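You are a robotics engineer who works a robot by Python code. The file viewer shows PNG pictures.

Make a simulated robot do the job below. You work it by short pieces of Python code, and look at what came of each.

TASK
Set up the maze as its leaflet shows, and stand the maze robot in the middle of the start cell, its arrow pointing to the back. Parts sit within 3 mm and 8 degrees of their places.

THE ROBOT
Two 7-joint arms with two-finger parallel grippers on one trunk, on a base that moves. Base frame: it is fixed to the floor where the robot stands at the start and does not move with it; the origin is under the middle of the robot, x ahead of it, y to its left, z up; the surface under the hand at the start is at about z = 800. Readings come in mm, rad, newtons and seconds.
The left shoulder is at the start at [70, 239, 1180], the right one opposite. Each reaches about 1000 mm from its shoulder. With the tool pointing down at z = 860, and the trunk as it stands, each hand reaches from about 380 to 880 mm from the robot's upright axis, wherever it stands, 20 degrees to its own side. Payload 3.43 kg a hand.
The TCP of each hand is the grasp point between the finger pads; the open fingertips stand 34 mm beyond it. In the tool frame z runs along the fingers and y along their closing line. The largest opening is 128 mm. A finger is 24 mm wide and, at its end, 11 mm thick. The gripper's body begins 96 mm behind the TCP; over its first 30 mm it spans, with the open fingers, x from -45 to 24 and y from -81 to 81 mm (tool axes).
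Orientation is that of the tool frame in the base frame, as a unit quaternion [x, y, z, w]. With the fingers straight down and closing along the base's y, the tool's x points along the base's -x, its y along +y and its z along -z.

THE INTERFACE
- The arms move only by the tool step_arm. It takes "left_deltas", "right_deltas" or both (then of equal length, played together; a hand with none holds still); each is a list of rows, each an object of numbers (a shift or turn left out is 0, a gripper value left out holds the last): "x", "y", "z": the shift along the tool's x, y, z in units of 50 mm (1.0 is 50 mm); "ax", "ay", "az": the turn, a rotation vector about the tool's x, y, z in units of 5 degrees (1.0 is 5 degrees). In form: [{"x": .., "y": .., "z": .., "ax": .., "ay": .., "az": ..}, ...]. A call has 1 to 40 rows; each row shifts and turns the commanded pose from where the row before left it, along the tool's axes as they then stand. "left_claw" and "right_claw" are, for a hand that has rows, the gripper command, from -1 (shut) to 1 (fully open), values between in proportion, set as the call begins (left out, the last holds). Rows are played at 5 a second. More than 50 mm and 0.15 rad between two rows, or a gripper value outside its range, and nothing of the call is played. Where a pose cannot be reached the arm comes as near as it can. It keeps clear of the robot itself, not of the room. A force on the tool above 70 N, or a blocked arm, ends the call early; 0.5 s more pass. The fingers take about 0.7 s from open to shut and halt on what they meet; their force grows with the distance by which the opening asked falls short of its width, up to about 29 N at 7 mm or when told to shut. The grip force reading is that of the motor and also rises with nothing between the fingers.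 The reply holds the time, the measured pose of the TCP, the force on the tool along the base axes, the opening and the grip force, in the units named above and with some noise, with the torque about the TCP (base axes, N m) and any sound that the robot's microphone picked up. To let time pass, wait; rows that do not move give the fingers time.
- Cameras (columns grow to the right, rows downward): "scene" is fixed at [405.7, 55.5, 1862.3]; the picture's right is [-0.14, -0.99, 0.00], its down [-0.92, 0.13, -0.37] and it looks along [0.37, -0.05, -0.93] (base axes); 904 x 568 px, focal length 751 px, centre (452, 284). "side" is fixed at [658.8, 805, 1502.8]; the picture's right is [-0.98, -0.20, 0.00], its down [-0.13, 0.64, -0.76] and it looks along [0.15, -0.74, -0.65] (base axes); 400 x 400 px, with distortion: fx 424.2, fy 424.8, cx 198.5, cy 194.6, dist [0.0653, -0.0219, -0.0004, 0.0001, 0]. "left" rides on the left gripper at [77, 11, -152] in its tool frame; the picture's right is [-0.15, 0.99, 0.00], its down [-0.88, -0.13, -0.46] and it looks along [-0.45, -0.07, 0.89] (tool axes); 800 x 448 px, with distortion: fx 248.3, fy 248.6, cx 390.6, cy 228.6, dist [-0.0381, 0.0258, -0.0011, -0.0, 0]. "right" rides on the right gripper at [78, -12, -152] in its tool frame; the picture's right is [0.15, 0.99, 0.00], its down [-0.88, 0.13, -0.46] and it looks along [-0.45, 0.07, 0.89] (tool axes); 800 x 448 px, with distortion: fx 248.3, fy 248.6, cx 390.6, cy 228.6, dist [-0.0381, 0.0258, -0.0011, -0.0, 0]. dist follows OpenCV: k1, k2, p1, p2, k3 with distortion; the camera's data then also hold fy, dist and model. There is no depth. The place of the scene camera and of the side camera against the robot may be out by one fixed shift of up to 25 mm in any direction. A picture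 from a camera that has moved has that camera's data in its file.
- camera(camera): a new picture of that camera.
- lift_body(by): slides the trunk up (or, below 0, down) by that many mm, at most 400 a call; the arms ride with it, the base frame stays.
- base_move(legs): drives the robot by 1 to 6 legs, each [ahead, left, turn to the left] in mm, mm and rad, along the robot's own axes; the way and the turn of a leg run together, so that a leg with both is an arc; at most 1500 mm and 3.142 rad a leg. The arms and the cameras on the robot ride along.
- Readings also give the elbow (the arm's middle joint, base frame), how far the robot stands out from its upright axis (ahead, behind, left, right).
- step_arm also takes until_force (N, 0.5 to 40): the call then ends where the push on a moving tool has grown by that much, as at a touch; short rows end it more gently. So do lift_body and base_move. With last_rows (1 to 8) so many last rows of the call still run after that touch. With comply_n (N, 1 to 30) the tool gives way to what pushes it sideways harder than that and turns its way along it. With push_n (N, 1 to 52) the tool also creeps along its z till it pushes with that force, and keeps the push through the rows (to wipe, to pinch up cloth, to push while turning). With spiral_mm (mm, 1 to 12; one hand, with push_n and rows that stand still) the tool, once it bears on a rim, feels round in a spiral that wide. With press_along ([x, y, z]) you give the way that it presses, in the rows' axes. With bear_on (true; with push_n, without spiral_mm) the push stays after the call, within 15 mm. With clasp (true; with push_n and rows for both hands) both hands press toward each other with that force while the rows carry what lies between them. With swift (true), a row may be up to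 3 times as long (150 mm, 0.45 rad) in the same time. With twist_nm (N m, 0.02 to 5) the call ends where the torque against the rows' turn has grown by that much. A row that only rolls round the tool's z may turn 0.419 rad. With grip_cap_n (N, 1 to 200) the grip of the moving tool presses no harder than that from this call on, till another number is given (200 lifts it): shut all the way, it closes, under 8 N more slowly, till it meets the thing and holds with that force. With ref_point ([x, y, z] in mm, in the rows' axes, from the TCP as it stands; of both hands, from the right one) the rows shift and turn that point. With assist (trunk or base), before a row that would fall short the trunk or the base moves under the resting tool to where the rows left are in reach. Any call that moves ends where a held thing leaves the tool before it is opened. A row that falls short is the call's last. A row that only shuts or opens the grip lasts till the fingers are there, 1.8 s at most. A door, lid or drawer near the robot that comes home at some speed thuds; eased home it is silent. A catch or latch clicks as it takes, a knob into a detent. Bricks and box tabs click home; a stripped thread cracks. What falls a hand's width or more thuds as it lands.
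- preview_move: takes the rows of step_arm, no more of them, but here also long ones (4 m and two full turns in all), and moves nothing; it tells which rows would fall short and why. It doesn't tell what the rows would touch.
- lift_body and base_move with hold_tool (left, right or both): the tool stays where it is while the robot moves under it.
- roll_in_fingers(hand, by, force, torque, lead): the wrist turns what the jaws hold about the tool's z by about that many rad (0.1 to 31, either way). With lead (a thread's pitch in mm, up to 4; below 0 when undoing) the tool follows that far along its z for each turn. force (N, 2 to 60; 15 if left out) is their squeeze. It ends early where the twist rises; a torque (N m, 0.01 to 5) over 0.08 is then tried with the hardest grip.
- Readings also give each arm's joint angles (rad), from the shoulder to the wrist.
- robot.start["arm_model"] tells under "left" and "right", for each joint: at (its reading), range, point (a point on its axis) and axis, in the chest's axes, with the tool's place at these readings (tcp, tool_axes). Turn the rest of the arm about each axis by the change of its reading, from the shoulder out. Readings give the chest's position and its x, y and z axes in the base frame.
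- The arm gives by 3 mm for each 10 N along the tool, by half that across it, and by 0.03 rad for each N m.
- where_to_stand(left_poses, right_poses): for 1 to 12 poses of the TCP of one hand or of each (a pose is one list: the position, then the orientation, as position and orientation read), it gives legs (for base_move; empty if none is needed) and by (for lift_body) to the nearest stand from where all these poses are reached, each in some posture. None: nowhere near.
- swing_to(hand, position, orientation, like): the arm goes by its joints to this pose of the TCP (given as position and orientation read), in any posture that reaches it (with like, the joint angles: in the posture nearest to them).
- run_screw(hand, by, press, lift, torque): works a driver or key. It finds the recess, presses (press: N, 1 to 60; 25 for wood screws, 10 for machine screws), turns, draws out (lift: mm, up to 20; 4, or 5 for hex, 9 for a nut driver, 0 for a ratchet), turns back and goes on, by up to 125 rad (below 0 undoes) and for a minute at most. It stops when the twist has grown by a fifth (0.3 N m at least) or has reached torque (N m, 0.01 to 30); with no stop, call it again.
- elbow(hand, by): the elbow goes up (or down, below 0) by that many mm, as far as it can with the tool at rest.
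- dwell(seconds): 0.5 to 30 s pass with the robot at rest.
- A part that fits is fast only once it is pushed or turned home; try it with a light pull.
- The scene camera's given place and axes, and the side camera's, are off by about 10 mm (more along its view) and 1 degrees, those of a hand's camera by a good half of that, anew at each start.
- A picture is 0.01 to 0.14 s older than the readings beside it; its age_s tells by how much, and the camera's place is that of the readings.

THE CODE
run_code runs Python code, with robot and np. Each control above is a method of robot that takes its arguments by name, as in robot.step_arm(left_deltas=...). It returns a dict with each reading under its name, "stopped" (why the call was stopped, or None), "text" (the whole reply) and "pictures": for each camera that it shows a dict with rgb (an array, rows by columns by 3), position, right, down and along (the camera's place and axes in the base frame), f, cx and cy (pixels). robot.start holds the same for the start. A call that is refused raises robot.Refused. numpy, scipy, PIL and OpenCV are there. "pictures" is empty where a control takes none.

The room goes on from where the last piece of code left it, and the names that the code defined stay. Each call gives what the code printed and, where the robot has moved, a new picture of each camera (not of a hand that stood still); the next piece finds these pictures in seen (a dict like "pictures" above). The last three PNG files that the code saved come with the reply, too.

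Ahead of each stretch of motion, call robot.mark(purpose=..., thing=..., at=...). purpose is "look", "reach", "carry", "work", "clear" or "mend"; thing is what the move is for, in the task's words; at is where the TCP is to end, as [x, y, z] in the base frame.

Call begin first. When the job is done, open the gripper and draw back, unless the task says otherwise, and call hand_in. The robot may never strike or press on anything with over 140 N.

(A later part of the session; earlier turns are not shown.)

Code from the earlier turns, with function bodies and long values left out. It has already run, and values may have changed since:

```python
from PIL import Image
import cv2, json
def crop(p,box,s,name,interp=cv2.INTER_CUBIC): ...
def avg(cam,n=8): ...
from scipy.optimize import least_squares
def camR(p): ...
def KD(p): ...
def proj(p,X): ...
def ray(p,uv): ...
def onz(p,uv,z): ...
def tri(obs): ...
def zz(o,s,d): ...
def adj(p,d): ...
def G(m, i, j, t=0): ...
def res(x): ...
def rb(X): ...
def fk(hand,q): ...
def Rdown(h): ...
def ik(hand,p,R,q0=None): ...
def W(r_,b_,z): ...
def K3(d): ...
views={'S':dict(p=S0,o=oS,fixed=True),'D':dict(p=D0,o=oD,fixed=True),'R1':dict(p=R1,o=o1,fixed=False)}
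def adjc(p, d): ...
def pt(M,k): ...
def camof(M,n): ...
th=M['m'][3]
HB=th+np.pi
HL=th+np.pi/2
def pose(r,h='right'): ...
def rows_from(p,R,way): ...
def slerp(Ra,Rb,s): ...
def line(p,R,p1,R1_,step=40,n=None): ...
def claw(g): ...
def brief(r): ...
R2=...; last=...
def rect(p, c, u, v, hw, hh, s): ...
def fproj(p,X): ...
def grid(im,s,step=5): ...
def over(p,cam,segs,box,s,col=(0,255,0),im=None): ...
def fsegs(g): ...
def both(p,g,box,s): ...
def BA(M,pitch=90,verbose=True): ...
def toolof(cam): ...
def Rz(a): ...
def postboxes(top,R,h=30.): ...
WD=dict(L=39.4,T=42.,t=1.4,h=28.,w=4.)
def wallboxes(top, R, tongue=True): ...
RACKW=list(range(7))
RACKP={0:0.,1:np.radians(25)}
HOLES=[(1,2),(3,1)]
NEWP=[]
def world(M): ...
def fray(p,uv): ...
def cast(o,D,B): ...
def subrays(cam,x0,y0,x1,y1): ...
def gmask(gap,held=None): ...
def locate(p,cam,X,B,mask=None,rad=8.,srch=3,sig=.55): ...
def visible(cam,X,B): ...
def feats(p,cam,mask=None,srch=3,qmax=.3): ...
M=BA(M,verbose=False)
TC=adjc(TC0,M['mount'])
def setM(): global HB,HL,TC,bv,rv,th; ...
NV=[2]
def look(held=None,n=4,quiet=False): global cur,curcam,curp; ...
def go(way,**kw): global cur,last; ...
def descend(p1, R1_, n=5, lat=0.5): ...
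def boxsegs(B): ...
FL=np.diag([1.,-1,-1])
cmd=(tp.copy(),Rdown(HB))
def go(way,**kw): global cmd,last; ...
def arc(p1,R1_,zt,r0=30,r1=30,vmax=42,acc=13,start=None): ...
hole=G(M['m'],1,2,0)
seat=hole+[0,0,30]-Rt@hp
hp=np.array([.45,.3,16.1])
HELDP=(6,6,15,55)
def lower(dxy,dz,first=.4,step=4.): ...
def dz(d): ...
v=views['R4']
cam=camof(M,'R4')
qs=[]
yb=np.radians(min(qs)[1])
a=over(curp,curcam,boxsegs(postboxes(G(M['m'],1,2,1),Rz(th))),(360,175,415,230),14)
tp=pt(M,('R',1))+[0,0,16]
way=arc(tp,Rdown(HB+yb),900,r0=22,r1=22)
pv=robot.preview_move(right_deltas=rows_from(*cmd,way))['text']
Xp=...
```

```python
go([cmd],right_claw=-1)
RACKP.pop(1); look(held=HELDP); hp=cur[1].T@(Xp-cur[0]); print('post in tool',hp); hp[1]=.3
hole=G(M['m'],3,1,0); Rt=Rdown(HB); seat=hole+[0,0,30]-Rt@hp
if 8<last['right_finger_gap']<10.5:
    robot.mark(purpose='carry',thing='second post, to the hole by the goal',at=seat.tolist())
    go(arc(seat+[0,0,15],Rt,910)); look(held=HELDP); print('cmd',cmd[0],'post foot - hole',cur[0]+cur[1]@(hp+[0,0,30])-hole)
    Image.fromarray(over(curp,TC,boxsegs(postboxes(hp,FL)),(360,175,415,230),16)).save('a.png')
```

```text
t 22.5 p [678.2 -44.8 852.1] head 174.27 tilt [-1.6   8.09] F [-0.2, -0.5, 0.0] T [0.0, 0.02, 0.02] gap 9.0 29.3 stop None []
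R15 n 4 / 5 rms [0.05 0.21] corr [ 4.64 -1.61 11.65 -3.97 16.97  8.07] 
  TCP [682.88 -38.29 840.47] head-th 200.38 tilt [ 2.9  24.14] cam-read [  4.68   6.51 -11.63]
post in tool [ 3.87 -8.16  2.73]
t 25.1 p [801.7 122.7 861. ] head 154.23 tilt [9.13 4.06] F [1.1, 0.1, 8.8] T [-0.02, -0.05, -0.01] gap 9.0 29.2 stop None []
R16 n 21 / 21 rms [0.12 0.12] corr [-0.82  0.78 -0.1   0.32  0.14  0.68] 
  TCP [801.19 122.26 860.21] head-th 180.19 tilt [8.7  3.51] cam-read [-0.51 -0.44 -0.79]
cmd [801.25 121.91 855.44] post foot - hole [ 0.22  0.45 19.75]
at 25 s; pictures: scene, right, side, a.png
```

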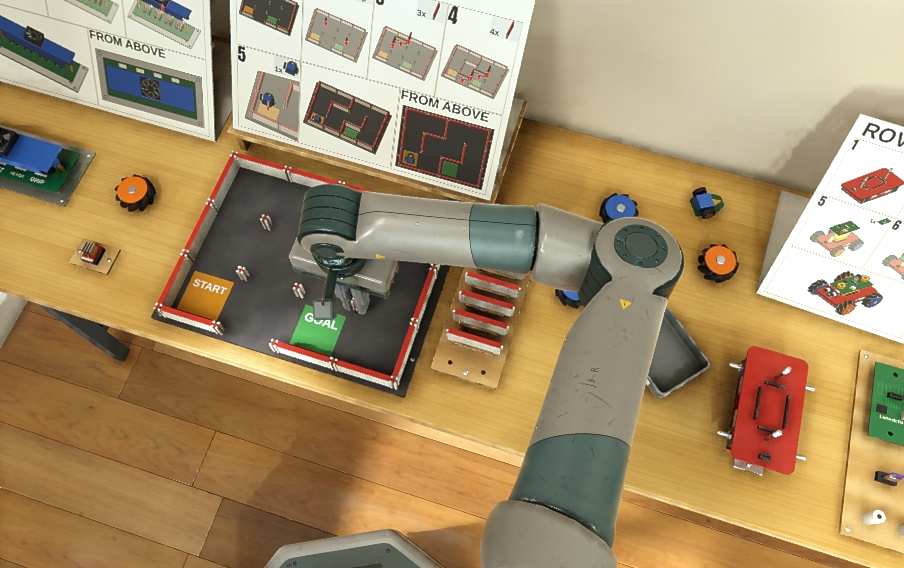

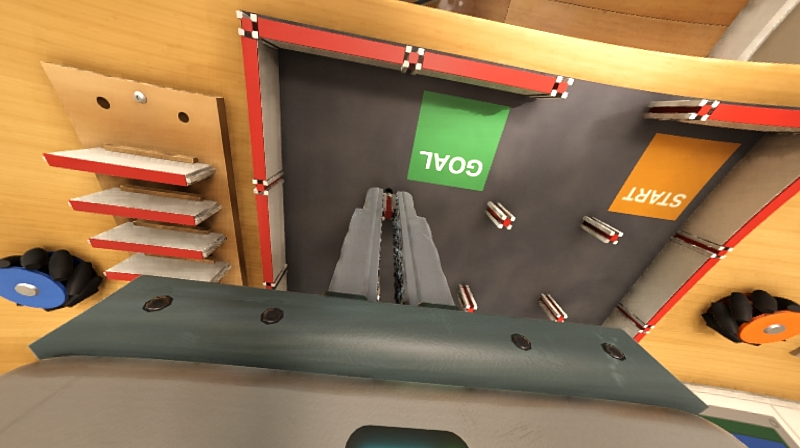

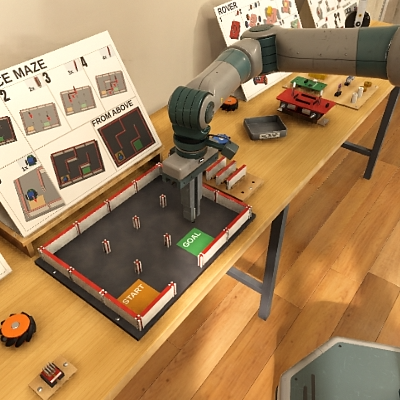

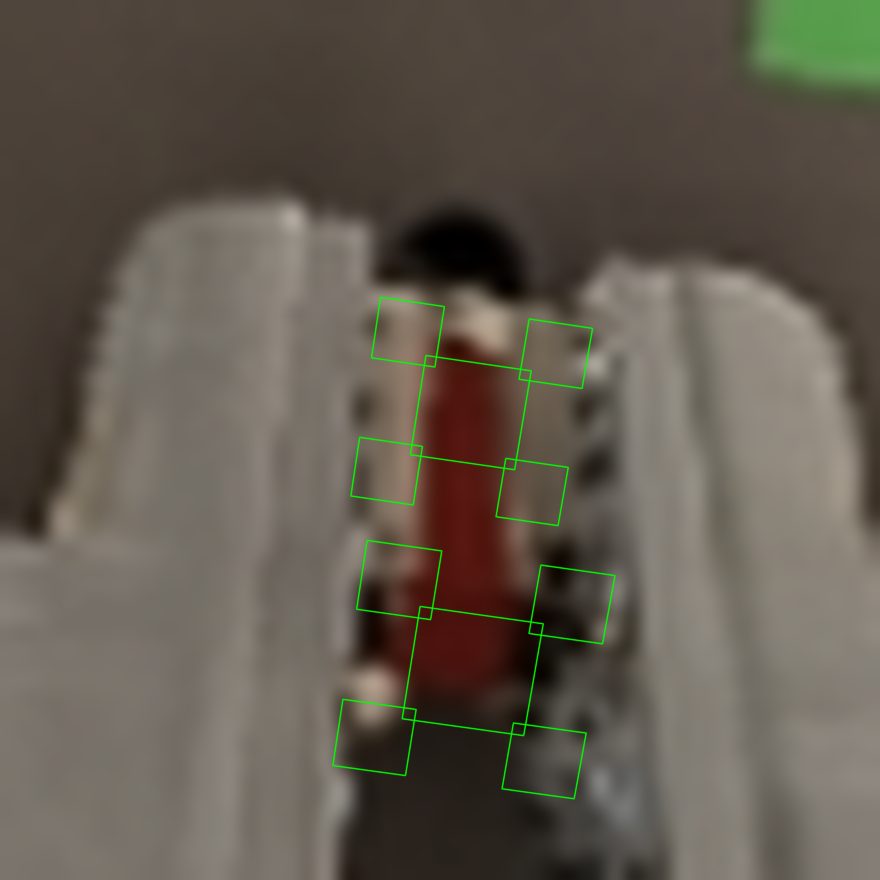

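```python
del views['R15']; del M['vR15']
def look(held=None,n=4,quiet=False):
    global cur,curcam,curp,nok
    p,_=avg('right',n); c0=adjc(p,M['mount']); mask=gmask(last['right_finger_gap'],held); cam=c0; x=np.zeros(6)
    for srch in(3,1):
        o=feats(p,cam,mask,srch)
        if not o: break
        X=np.array([pt(M,k) for k in o]); U=np.array(list(o.values()))
        for sc_ in (2,1,.6,.4,.3,.3):
            w=1/(1+(np.linalg.norm(fproj(adjc(c0,x),X)-U,axis=1)/sc_)**2)
            f=lambda d:np.r_[((fproj(adjc(c0,d),X)-U)*w[:,None]).ravel()/(sc_*.4),d/np.r_[[1.]*3,[.003]*3]]
            x=least_squares(f,x,x_scale=np.r_[[1]*3,[.003]*3]).x
        cam=adjc(c0,x)
    e=fproj(cam,X)-U; ok=abs(e).max(1)<.5; nok=ok.sum()
    NV[0]+=1; nm='R%d'%NV[0]; views[nm]=dict(p=p,o={k:o[k] for k,g in zip(o,ok) if g},fixed=False); M['v'+nm]=x
    cur=toolof(cam); curcam=cam; curp=p; P_,R_=cur
    if not quiet: print(nm,'n',ok.sum(),'/',len(ok),'rms',e[ok].std(0),'corr',x*np.r_[1,1,1,1e3,1e3,1e3],'\n  TCP',P_,'head-th %.2f'%((np.degrees(np.arctan2(R_[1,0],R_[0,0])-th))%360),'tilt',R_[:2,2]*1e3,'cam-read',P_-pose(last)[0],'cam-cmd',P_-cmd[0])
    assert np.linalg.norm(P_-pose(last)[0])<3.5,'picture and reading disagree'
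    return cur
hp=np.array([.8,.3,13.9]); look(held=HELDP)
Image.fromarray(over(curp,TC,boxsegs(postboxes(hp,FL)),(360,175,415,230),16)).save('a.png')
e=cur[0]+cur[1]@(hp+[0,0,38])-hole; print('peg-hole',e); seat=hole+[0,0,30]-Rt@hp
robot.mark(purpose='mend',thing='second post, over its hole',at=(seat+[0,0,11]).tolist())
p,R=cmd; go([(p+[0,0,5.5],R),(p+np.r_[-e[:2]*.5,7.5],R),(p+np.r_[-e[:2],7.5],R)])
look(held=HELDP); e=cur[0]+cur[1]@(hp+[0,0,38])-hole; print('peg-hole',e)
Image.fromarray(over(curp,TC,boxsegs(postboxes(hp,FL)),(360,175,415,230),16)).save('b.png')
```

```text
R17 n 21 / 21 rms [0.13 0.12] corr [-0.82  0.77 -0.1   0.25  0.14  0.69] 
  TCP [801.19 122.26 860.21] head-th 180.19 tilt [8.76 3.5 ] cam-read [-0.51 -0.44 -0.79] cam-cmd [-0.06  0.35  4.77]
peg-hole [ 3.15 -0.82  0.6 ]
t 26.1 p [799.2 123.6 863.9] head 154.23 tilt [1.34 5.85] F [0.0, -0.4, 0.0] T [-0.01, 0.01, -0.02] gap 9.0 28.7 stop None []
R18 n 21 / 21 rms [0.07 0.09] corr [-0.72  1.    1.56  1.39  0.55  0.54] 
  TCP [798.22 122.9  863.  ] head-th 180.25 tilt [1.81 4.47] cam-read [-0.98 -0.7  -0.9 ] cam-cmd [0.11 0.17 0.06]
peg-hole [-0.19 -0.13  3.39]
at 26 s; pictures: scene, right, side, a.png, b.png
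```

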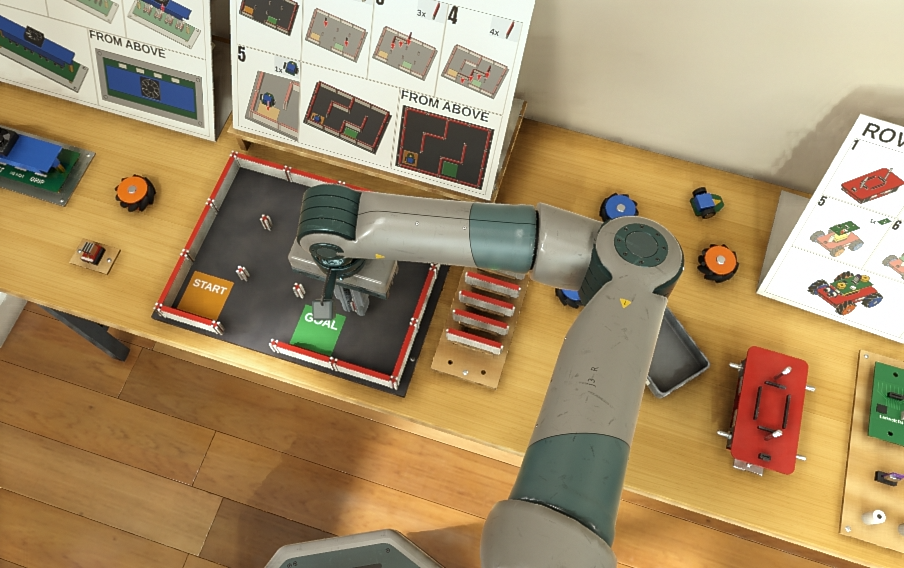

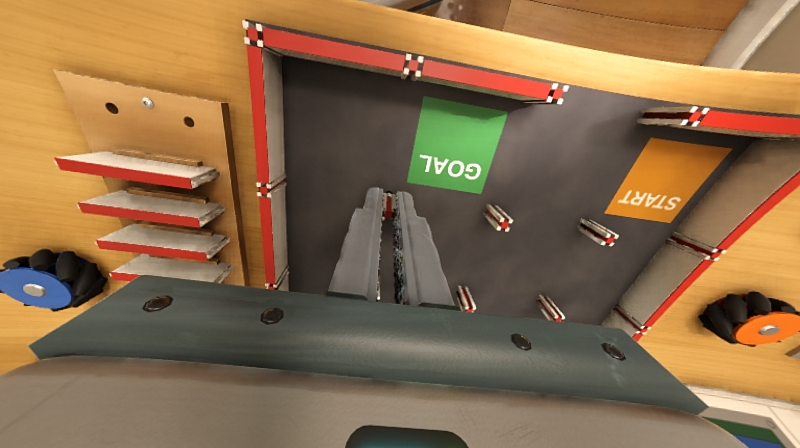

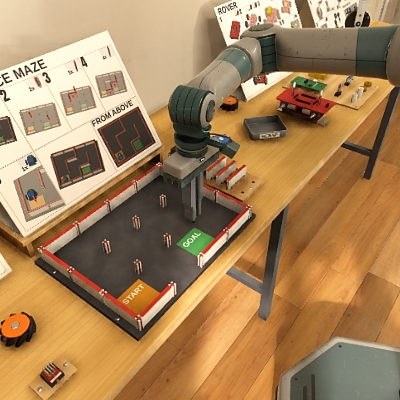

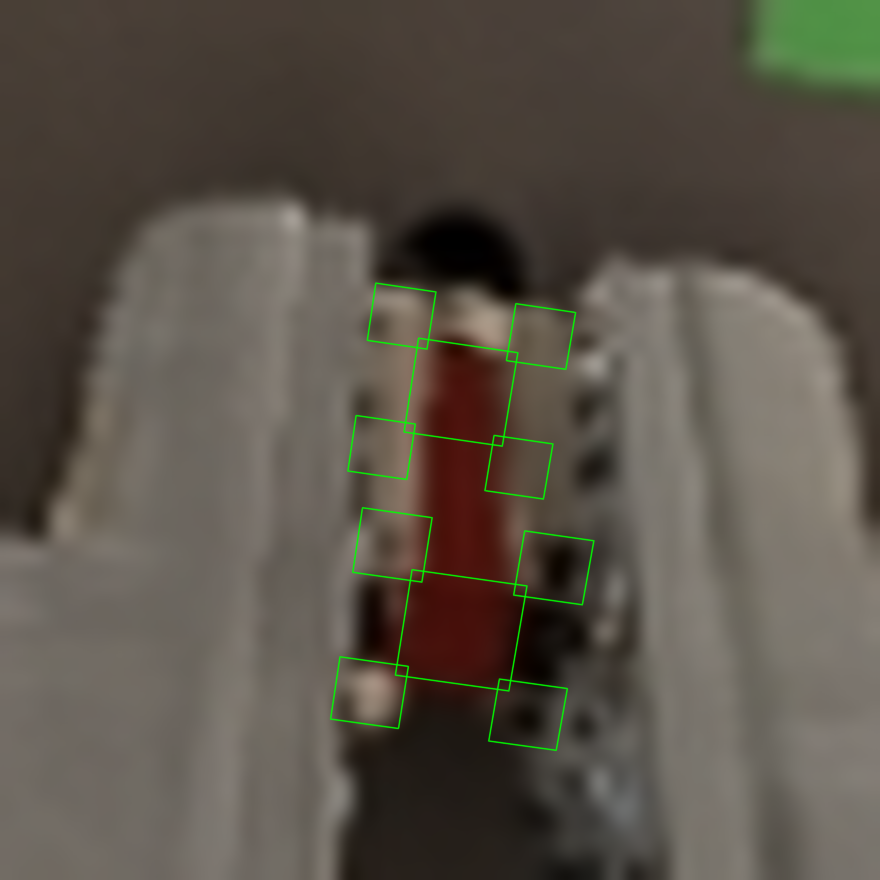

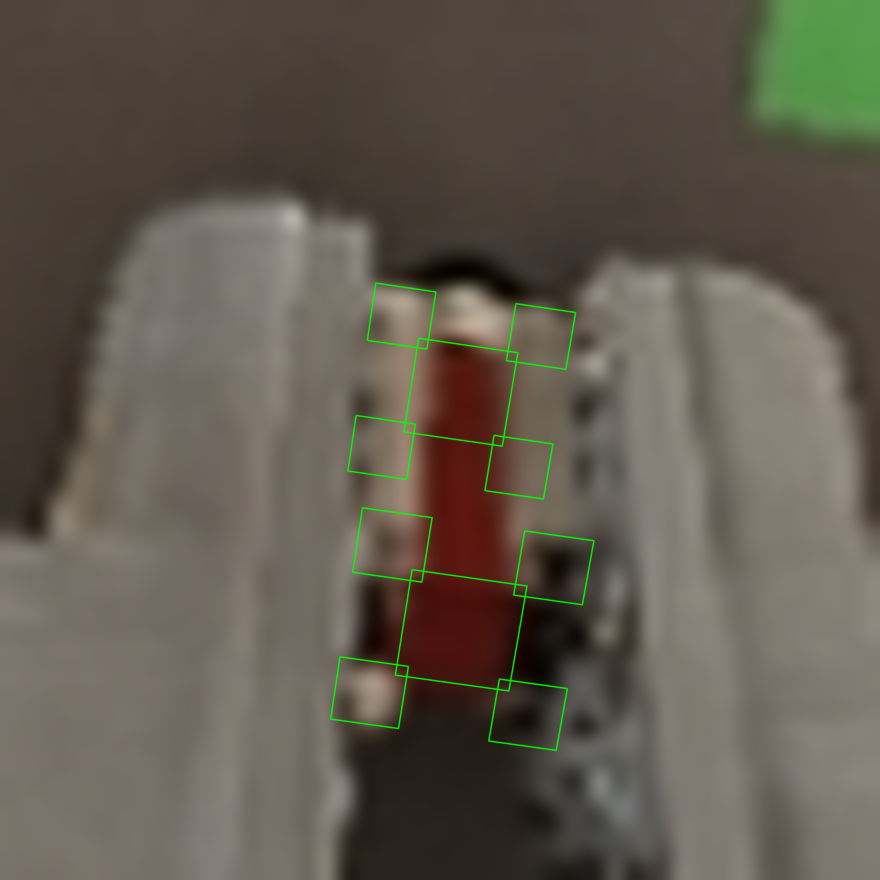

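```python
robot.mark(purpose='carry',thing='second post, into the hole by the goal',at=seat.tolist())
go(lower(-e[:2],e[2]+8+2.5),until_force=8)
look(held=HELDP); print('foot-hole',cur[0]+cur[1]@(hp+[0,0,30])-hole)
Image.fromarray(over(curp,TC,boxsegs(postboxes(hp,FL)),(360,175,415,230),16)).save('a.png')
```

```text
t 27.3 p [798.2 124.9 852.2] head 154.23 tilt [1.34 5.85] F [-0.2, 0.0, 2.6] T [-0.01, 0.01, 0.05] gap 9.0 29.5 stop None []
R19 n 19 / 19 rms [0.08 0.07] corr [-1.41 -0.24  0.05  0.62  1.76  0.74] 
  TCP [798.61 123.26 851.29] head-th 180.22 tilt [1.99 4.22] cam-read [ 0.41 -1.64 -0.91] cam-cmd [0.32 0.41 2.24]
foot-hole [ 0.2   0.19 -0.32]
at 27 s; pictures: scene, right, side, a.png
```

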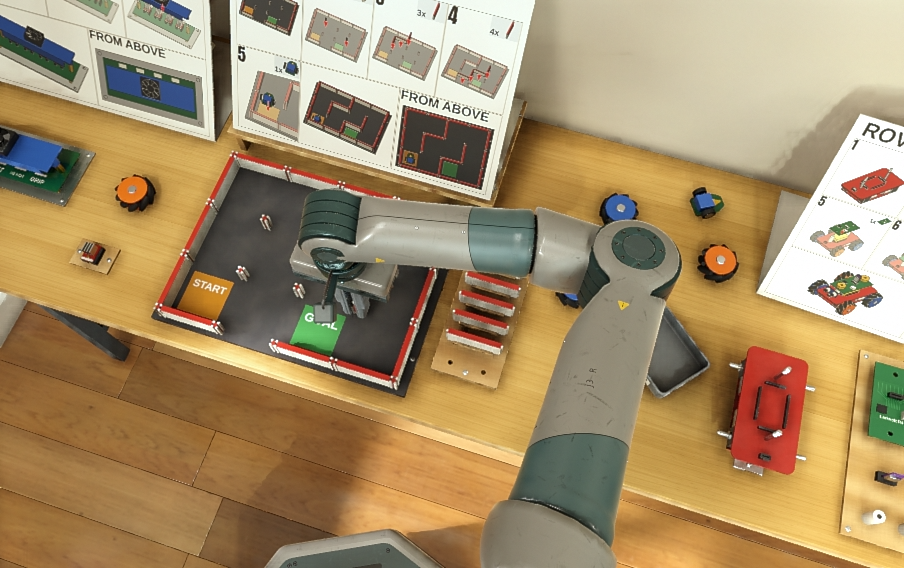

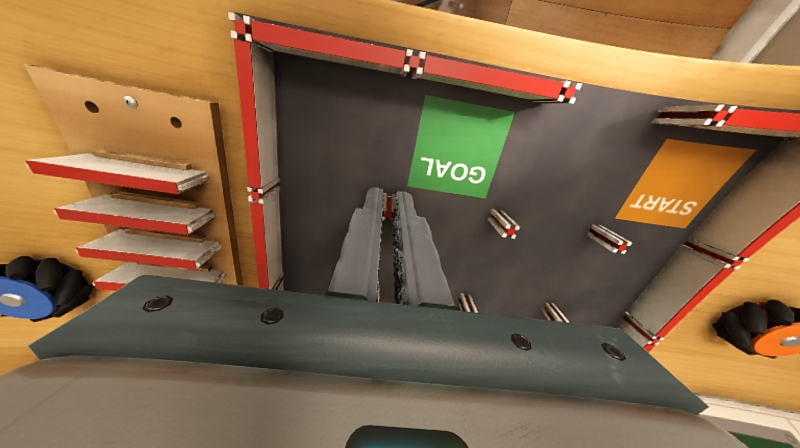

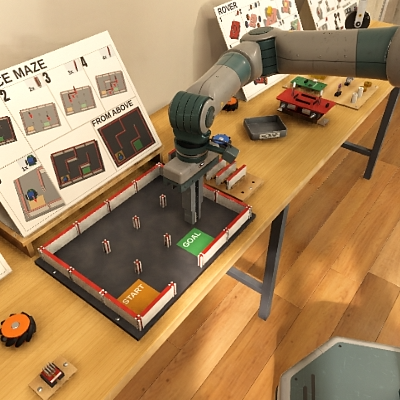

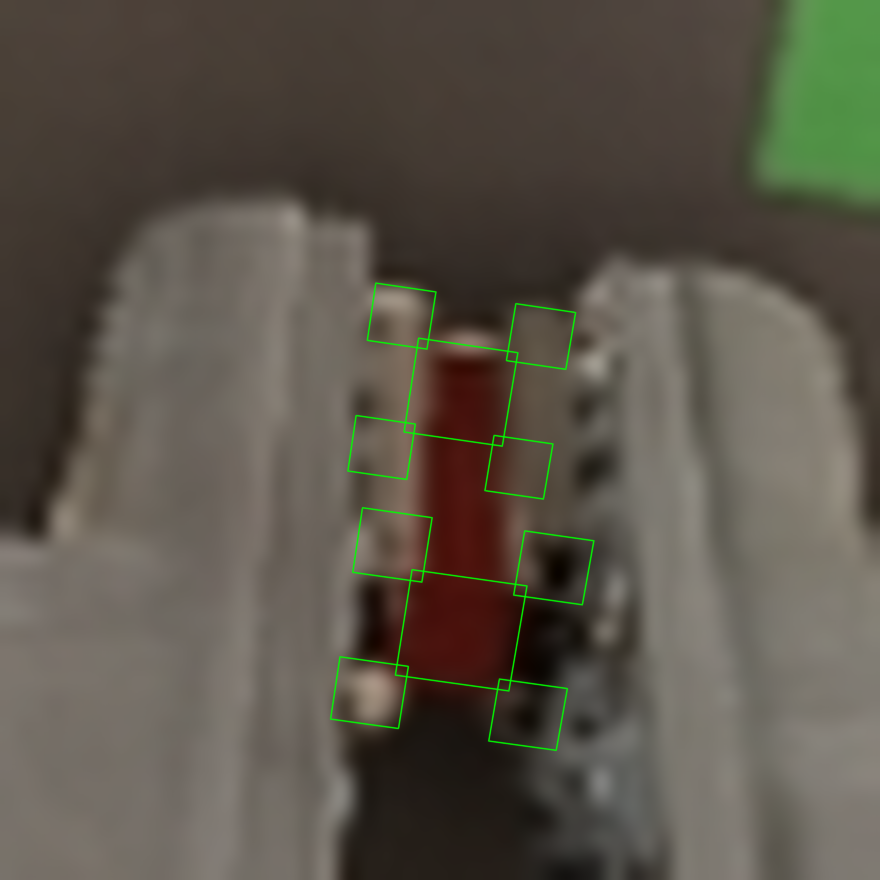

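```python
robot.mark(purpose='clear',thing='second post',at=(seat+[0,0,45]).tolist())
go([cmd],right_claw=claw(20)); HOLES.remove((3,1)); NEWP.append((3,1))
look(); a=over(curp,curcam,boxsegs(postboxes(G(M['m'],3,1,1),Rz(th))),(360,175,415,230),14); Image.fromarray(a).save('a.png')
for n in ['R3','R7','R9','R10','R11','R12','R16']: views.pop(n,None); M.pop('v'+n,None)
M=BA(M,verbose=False); setM(); print(M['m'],np.degrees(th),M['w'].reshape(7,3)*[1,1,57.3],M['wl'],M['mount']*np.r_[1,1,1,1e3,1e3,1e3],TC['position'])
WD['h']=30.
w=M['w'].reshape(7,3); B=sum([wallboxes(np.r_[w[k,:2],M['wl'][1]],Rz(w[k,2]-np.pi/2)) for k in range(3)],[])
cam=camof(M,'R%d'%NV[0])
Image.fromarray(np.hstack([over(curp,cam,boxsegs(B),(160,155,230,235),10),over(curp,cam,[],(160,155,230,235),10)])).save('b.png')
cam=camof(M,'R2')
Image.fromarray(np.hstack([over(R2,cam,boxsegs(B),(370,205,412,265),14),over(R2,cam,[],(370,205,412,265),14)])).save('c.png')
```

```text
t 27.9 p [797.4 123.8 848.5] head 154.23 tilt [1.34 5.85] F [-0.8, -0.7, -0.3] T [0.02, -0.02, 0.0] gap 20.1 0.1 stop None []
R20 n 16 / 16 rms [0.1  0.09] corr [ 0.47 -0.29  1.13  1.05  1.17 -0.5 ] 
  TCP [798.45 123.24 849.24] head-th 180.22 tilt [0.41 2.85] cam-read [ 1.05 -0.56  0.74] cam-cmd [0.16 0.38 0.19]
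[835.46 406.22 808.19  -0.45  90.    29.95] -26.0308320837121 [[ 721.55  -39.05  -26.04]
 [ 749.38  -52.71  -25.94]
 [ 777.15  -66.23  -25.97]
 [ 805.11  -79.92  -25.97]
 [ 833.01  -93.46  -26.2 ]
 [ 860.61 -106.97  -26.47]
 [ 888.29 -120.49  -26.16]] [ 40.65 837.98] [ 0.75  5.26 11.43  7.78  9.21 -4.54] [  68.03  -10.09 -144.22]
at 28 s; pictures: scene, right, side, a.png, b.png, c.png
```

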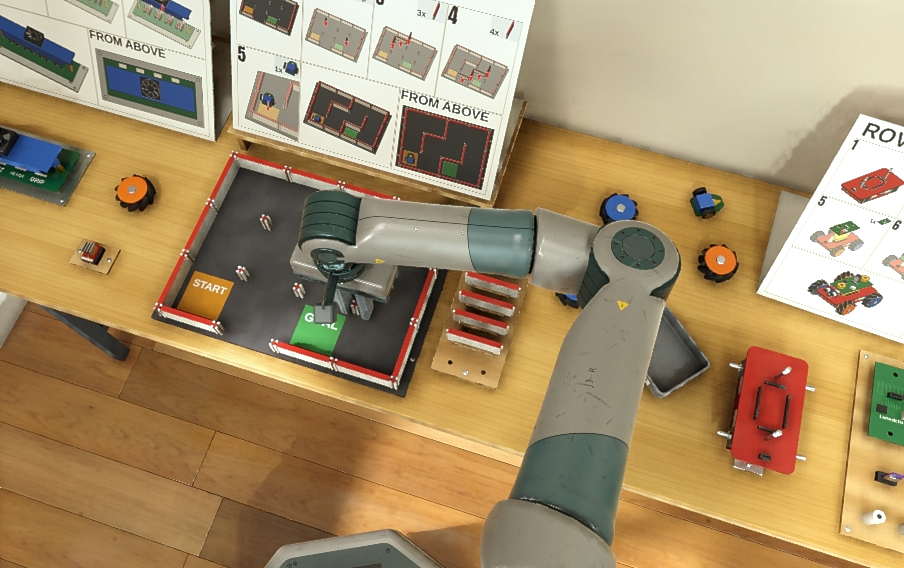

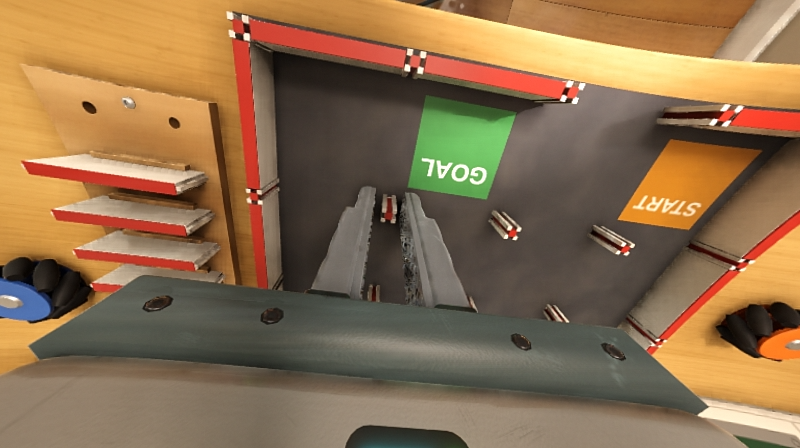

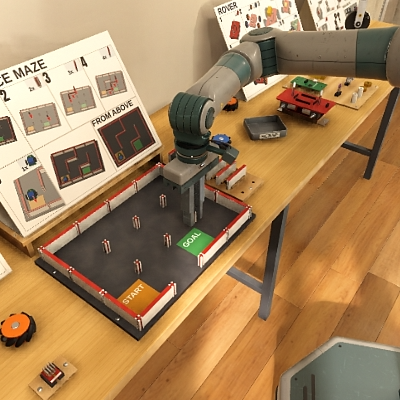

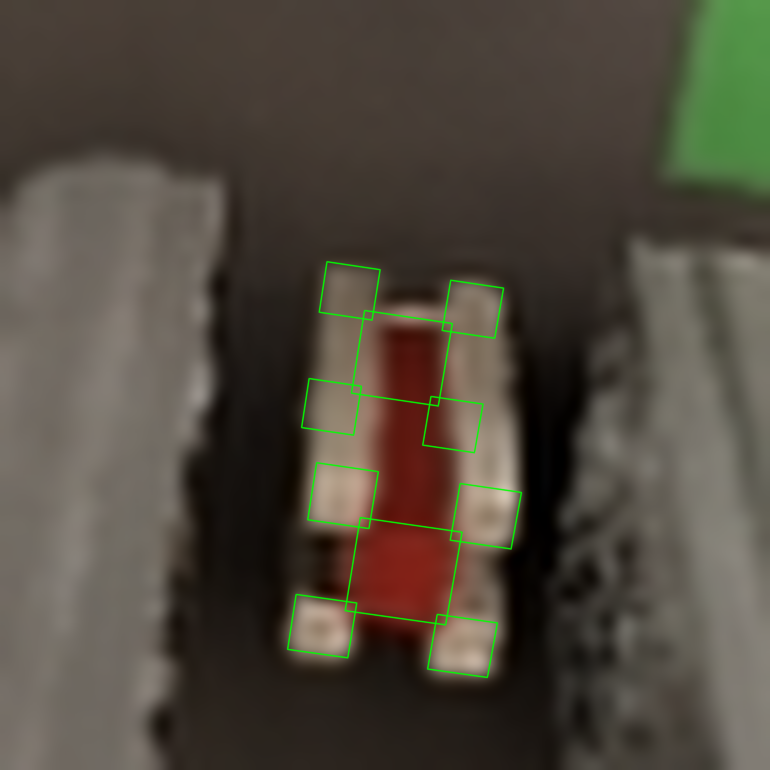

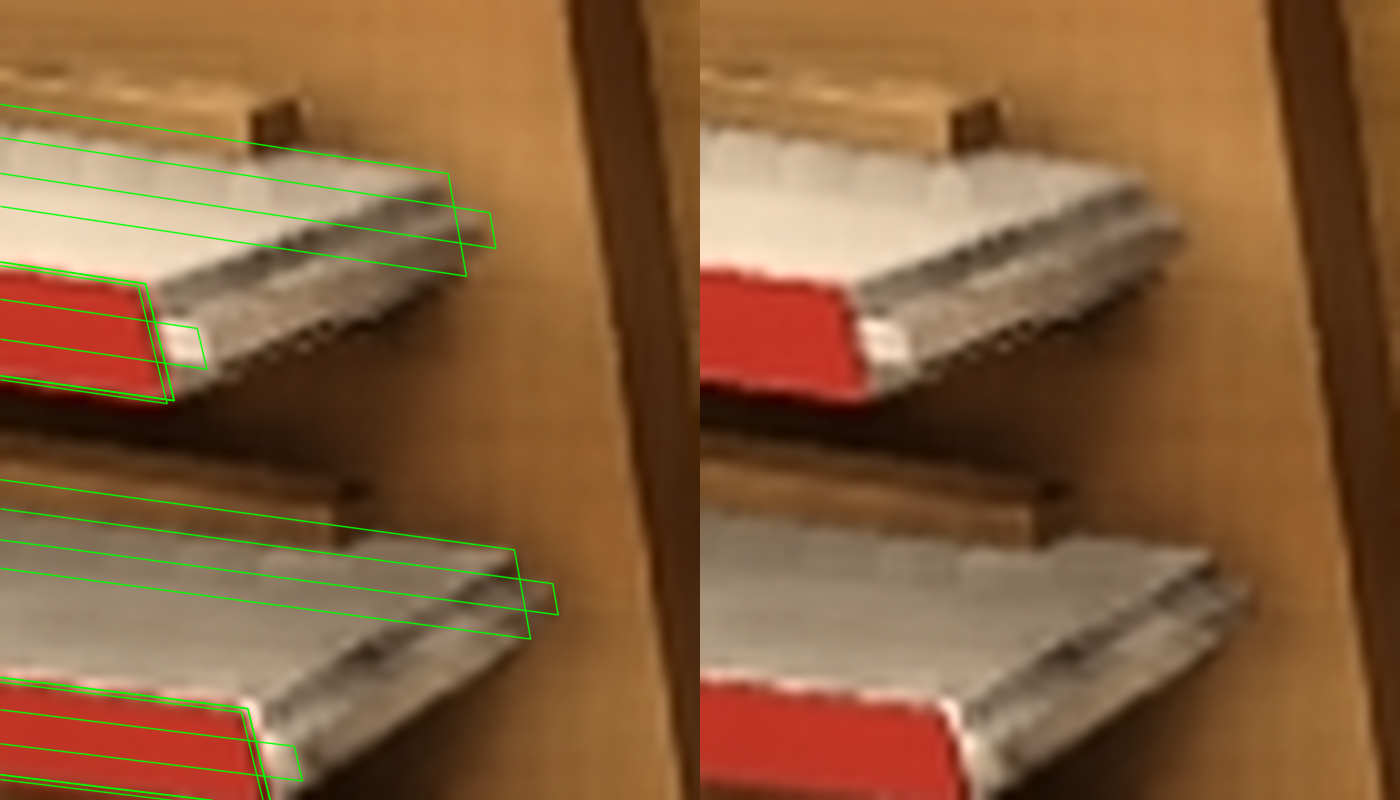

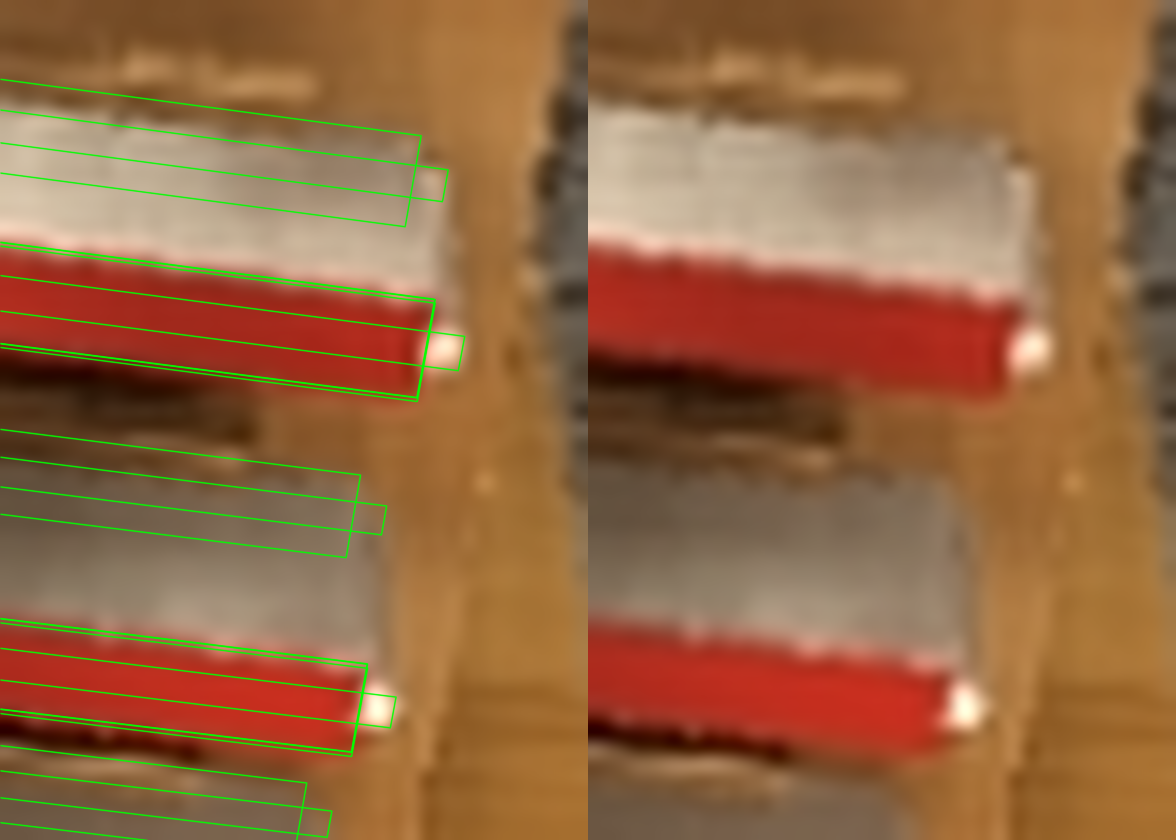

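```python
def wallpose(k):
    w=M['w'].reshape(7,3)[k]; return np.r_[w[:2],M['wl'][1]],w[2]
def reachwall(k):
    X,a=wallpose(k); tp=X+[0,0,16.5]
    way=arc(tp,Rdown(HL),902,r0=22,r1=22)
    pv=robot.preview_move(right_deltas=rows_from(*cmd,way))['text']; assert 'short' not in pv,pv
    robot.mark(purpose='reach',thing='wall %d in the rack'%(k+1),at=tp.tolist())
    go(way); look(); print('wall in tool',cur[1].T@(X-cur[0]))
    Image.fromarray(over(curp,curcam,boxsegs(wallboxes(X,Rz(a-np.pi/2))),(340,135,440,290),7)).save('a.png')
reachwall(0)
```

```text
t 31.7 p [721.6 -39.8 853.9] head 63.85 tilt [1.28 5.51] F [0.2, 0.1, 0.3] T [0.0, -0.01, -0.01] gap 20.1 0.1 stop None []
R21 n 13 / 15 rms [0.14 0.09] corr [ 0.98 -0.22 -1.83 -1.34  0.21  0.24] 
  TCP [721.7  -39.53 853.79] head-th 89.88 tilt [-1.48  3.62] cam-read [ 0.1   0.27 -0.11] cam-cmd [ 0.15 -0.48 -0.69]
wall in tool [ 0.33 -0.3  15.82]
at 32 s; pictures: scene, right, side, a.png
```

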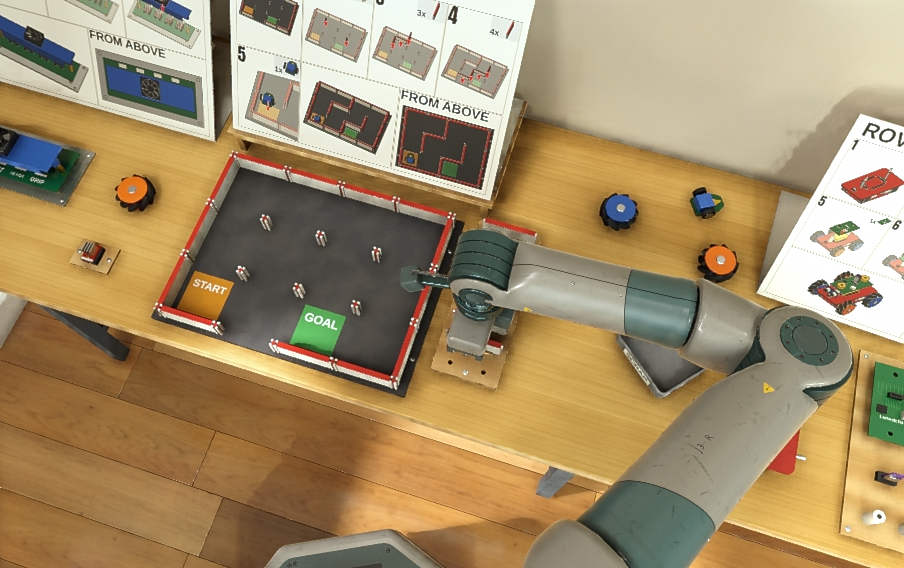

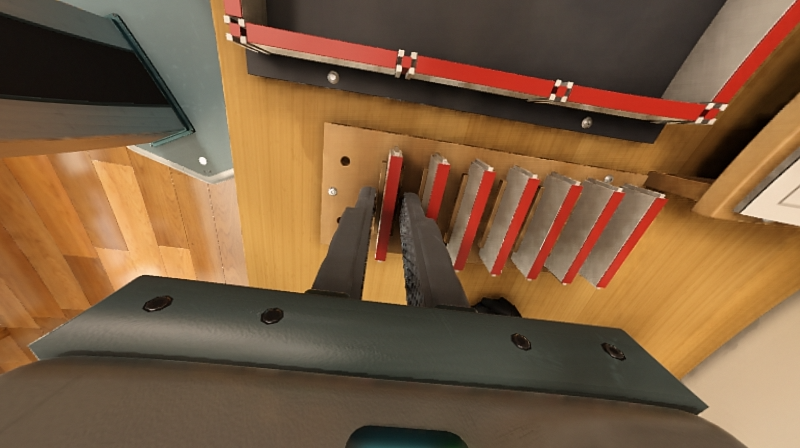

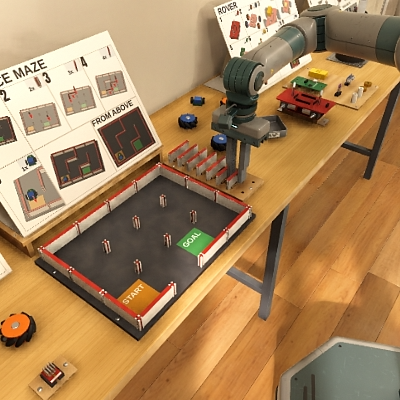

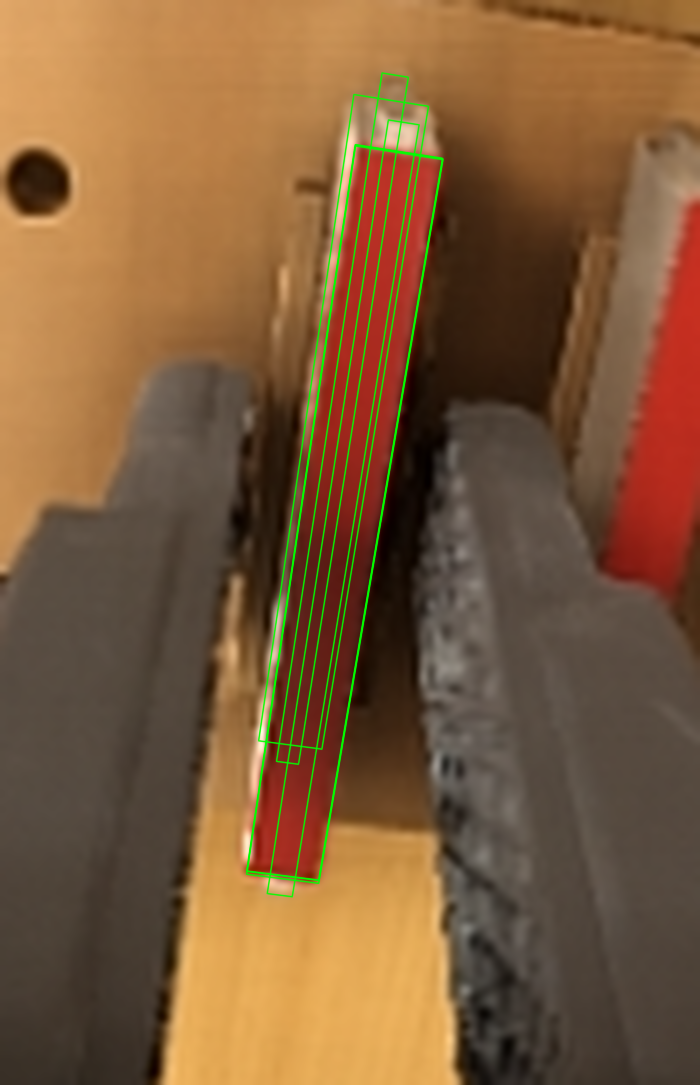

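```python
HELDW=(43,4.5,14,48)
def inhand(hw,yaw=0.):
    # ends of the held wall's top in tool axes, at the known depth
    Rw=Rz(yaw)@FL; B=wallboxes(hw,Rw)
    for s in(-1,1):
        B.append((np.array([0,hw[1]+s*9.5,17.]),np.eye(3),np.array([12.5,5.5,17]),9)); B.append((np.array([0,hw[1]+s*14,-40.]),np.eye(3),np.array([15,10,40]),9))
    out=[]
    for s in(1,-1):
        X=hw+Rw@np.array([s*39.4,0,0]); r=locate(curp,TC,X,B,None,6.5,2)
        d=fray(TC,r[0][None])[0]; Y=TC['position']+d*(hw[2]-TC['position'][2])/d[2]; out.append((Y-X,round(r[1],2)))
    return out
def showwall(name='a.png',extra=[]):
    a=over(curp,TC,boxsegs(wallboxes(hw,Rz(hyaw)@FL)),(370,130,420,175),14); b=over(curp,TC,boxsegs(wallboxes(hw,Rz(hyaw)@FL)),(355,235,405,280),14)
    a2=over(curp,curcam,extra,(370,130,420,175),14,(0,255,255)); b2=over(curp,curcam,extra,(355,235,405,280),14,(0,255,255))
    Image.fromarray(np.vstack([np.hstack([a,a2]),np.hstack([b,b2])])).save(name)
def gripwall(k):
    global hw
    X,a=wallpose(k); h0=cur[1].T@(X-cur[0])
    go([cmd],right_claw=-1); RACKW.remove(k); look(held=HELDW); hw=cur[1].T@(X-cur[0]); print('wall in tool',h0,hw)
    assert abs(hw-h0).max()<1.5 and 6<last['right_finger_gap']<8.5
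    hw=(hw+h0)/2; hw[1]=HY; print('ends',inhand(hw,hyaw))
def wallerr(quiet=False):
    c=G(M['m'],*goal,1); Rw=cur[1]@Rz(hyaw); bot=cur[0]+cur[1]@(hw+[0,0,30]); e=bot-c
    ye=np.arctan2(Rt[:,1]@Rw[:,0],Rt[:,0]@Rw[:,0])
    if not quiet: print('wall foot vs post tops: along %.2f across %.2f up %.2f yaw %.2f deg'%(e@Rt[:,0],e@Rt[:,1],e[2],np.degrees(ye)))
    return e,ye
def carrywall(g):
    global goal,Rt,seat
    goal=g; Rt=Rdown(HB if g[1]%1 else HL); Rc=Rt@Rz(-hyaw); seat=G(M['m'],*g,1)-Rc@hw
    way=arc(seat+[0,0,36],Rc,912,r0=26,r1=22)
    pv=robot.preview_move(right_deltas=rows_from(*cmd,way))['text']; assert 'short' not in pv,pv
    robot.mark(purpose='carry',thing='wall, to its two posts',at=seat.tolist())
    go(way); look(held=HELDW); print('ends',inhand(hw,hyaw)); wallerr(); showwall(extra=postsegs())
def postsegs():
    i,j=goal; ends=[(i,j-.5),(i,j+.5)] if j%1 else [(i-.5,j),(i+.5,j)]
    return boxsegs(sum([postboxes(G(M['m'],a,b,1),Rz(th)) for a,b in ends],[]))[1::2]
HY=.3; hyaw=0.
gripwall(0); showwall('b.png'); carrywall((1,1.5))
```

```text
t 32.2 p [722.1 -39.8 853. ] head 63.76 tilt [0.64 2.76] F [0.6, 0.6, 0.6] T [-0.03, 0.02, 0.02] gap 6.8 28.7 stop None []
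R22 n 10 / 14 rms [0.06 0.08] corr [ 1.1  -0.03 -1.79 -1.23 -0.23  0.02] 
  TCP [721.59 -38.9  854.12] head-th 89.89 tilt [-3.38  1.96] cam-read [-0.51  0.9   1.12] cam-cmd [ 0.04  0.15 -0.36]
wall in tool [ 0.33 -0.3  15.82] [-0.16  0.1  16.14]
ends [(array([ 0.14, -0.43, -0.  ]), np.float64(0.21)), (array([-1.24, -1.41, -0.  ]), np.float64(0.12))]
t 35.9 p [916.1 267.3 890.8] head 154.23 tilt [-0.61  6.29] F [-0.3, -0.3, -0.3] T [0.0, 0.03, 0.02] gap 6.8 28.8 stop None []
R23 n 12 / 12 rms [0.11 0.11] corr [-0.02 -0.55 -0.57 -0.97 -0.27 -0.46] 
  TCP [915.83 266.73 890.32] head-th 180.21 tilt [0.4  2.67] cam-read [-0.27 -0.57 -0.48] cam-cmd [-1.38  0.94  0.21]
ends [(array([ 0.28, -0.26, -0.  ]), np.float64(0.15)), (array([ 0.22, -1.64, -0.  ]), np.float64(0.06))]
wall foot vs post tops: along 1.69 across 0.35 up 6.21 yaw -0.21 deg
at 36 s; pictures: scene, right, side, b.png, a.png
```

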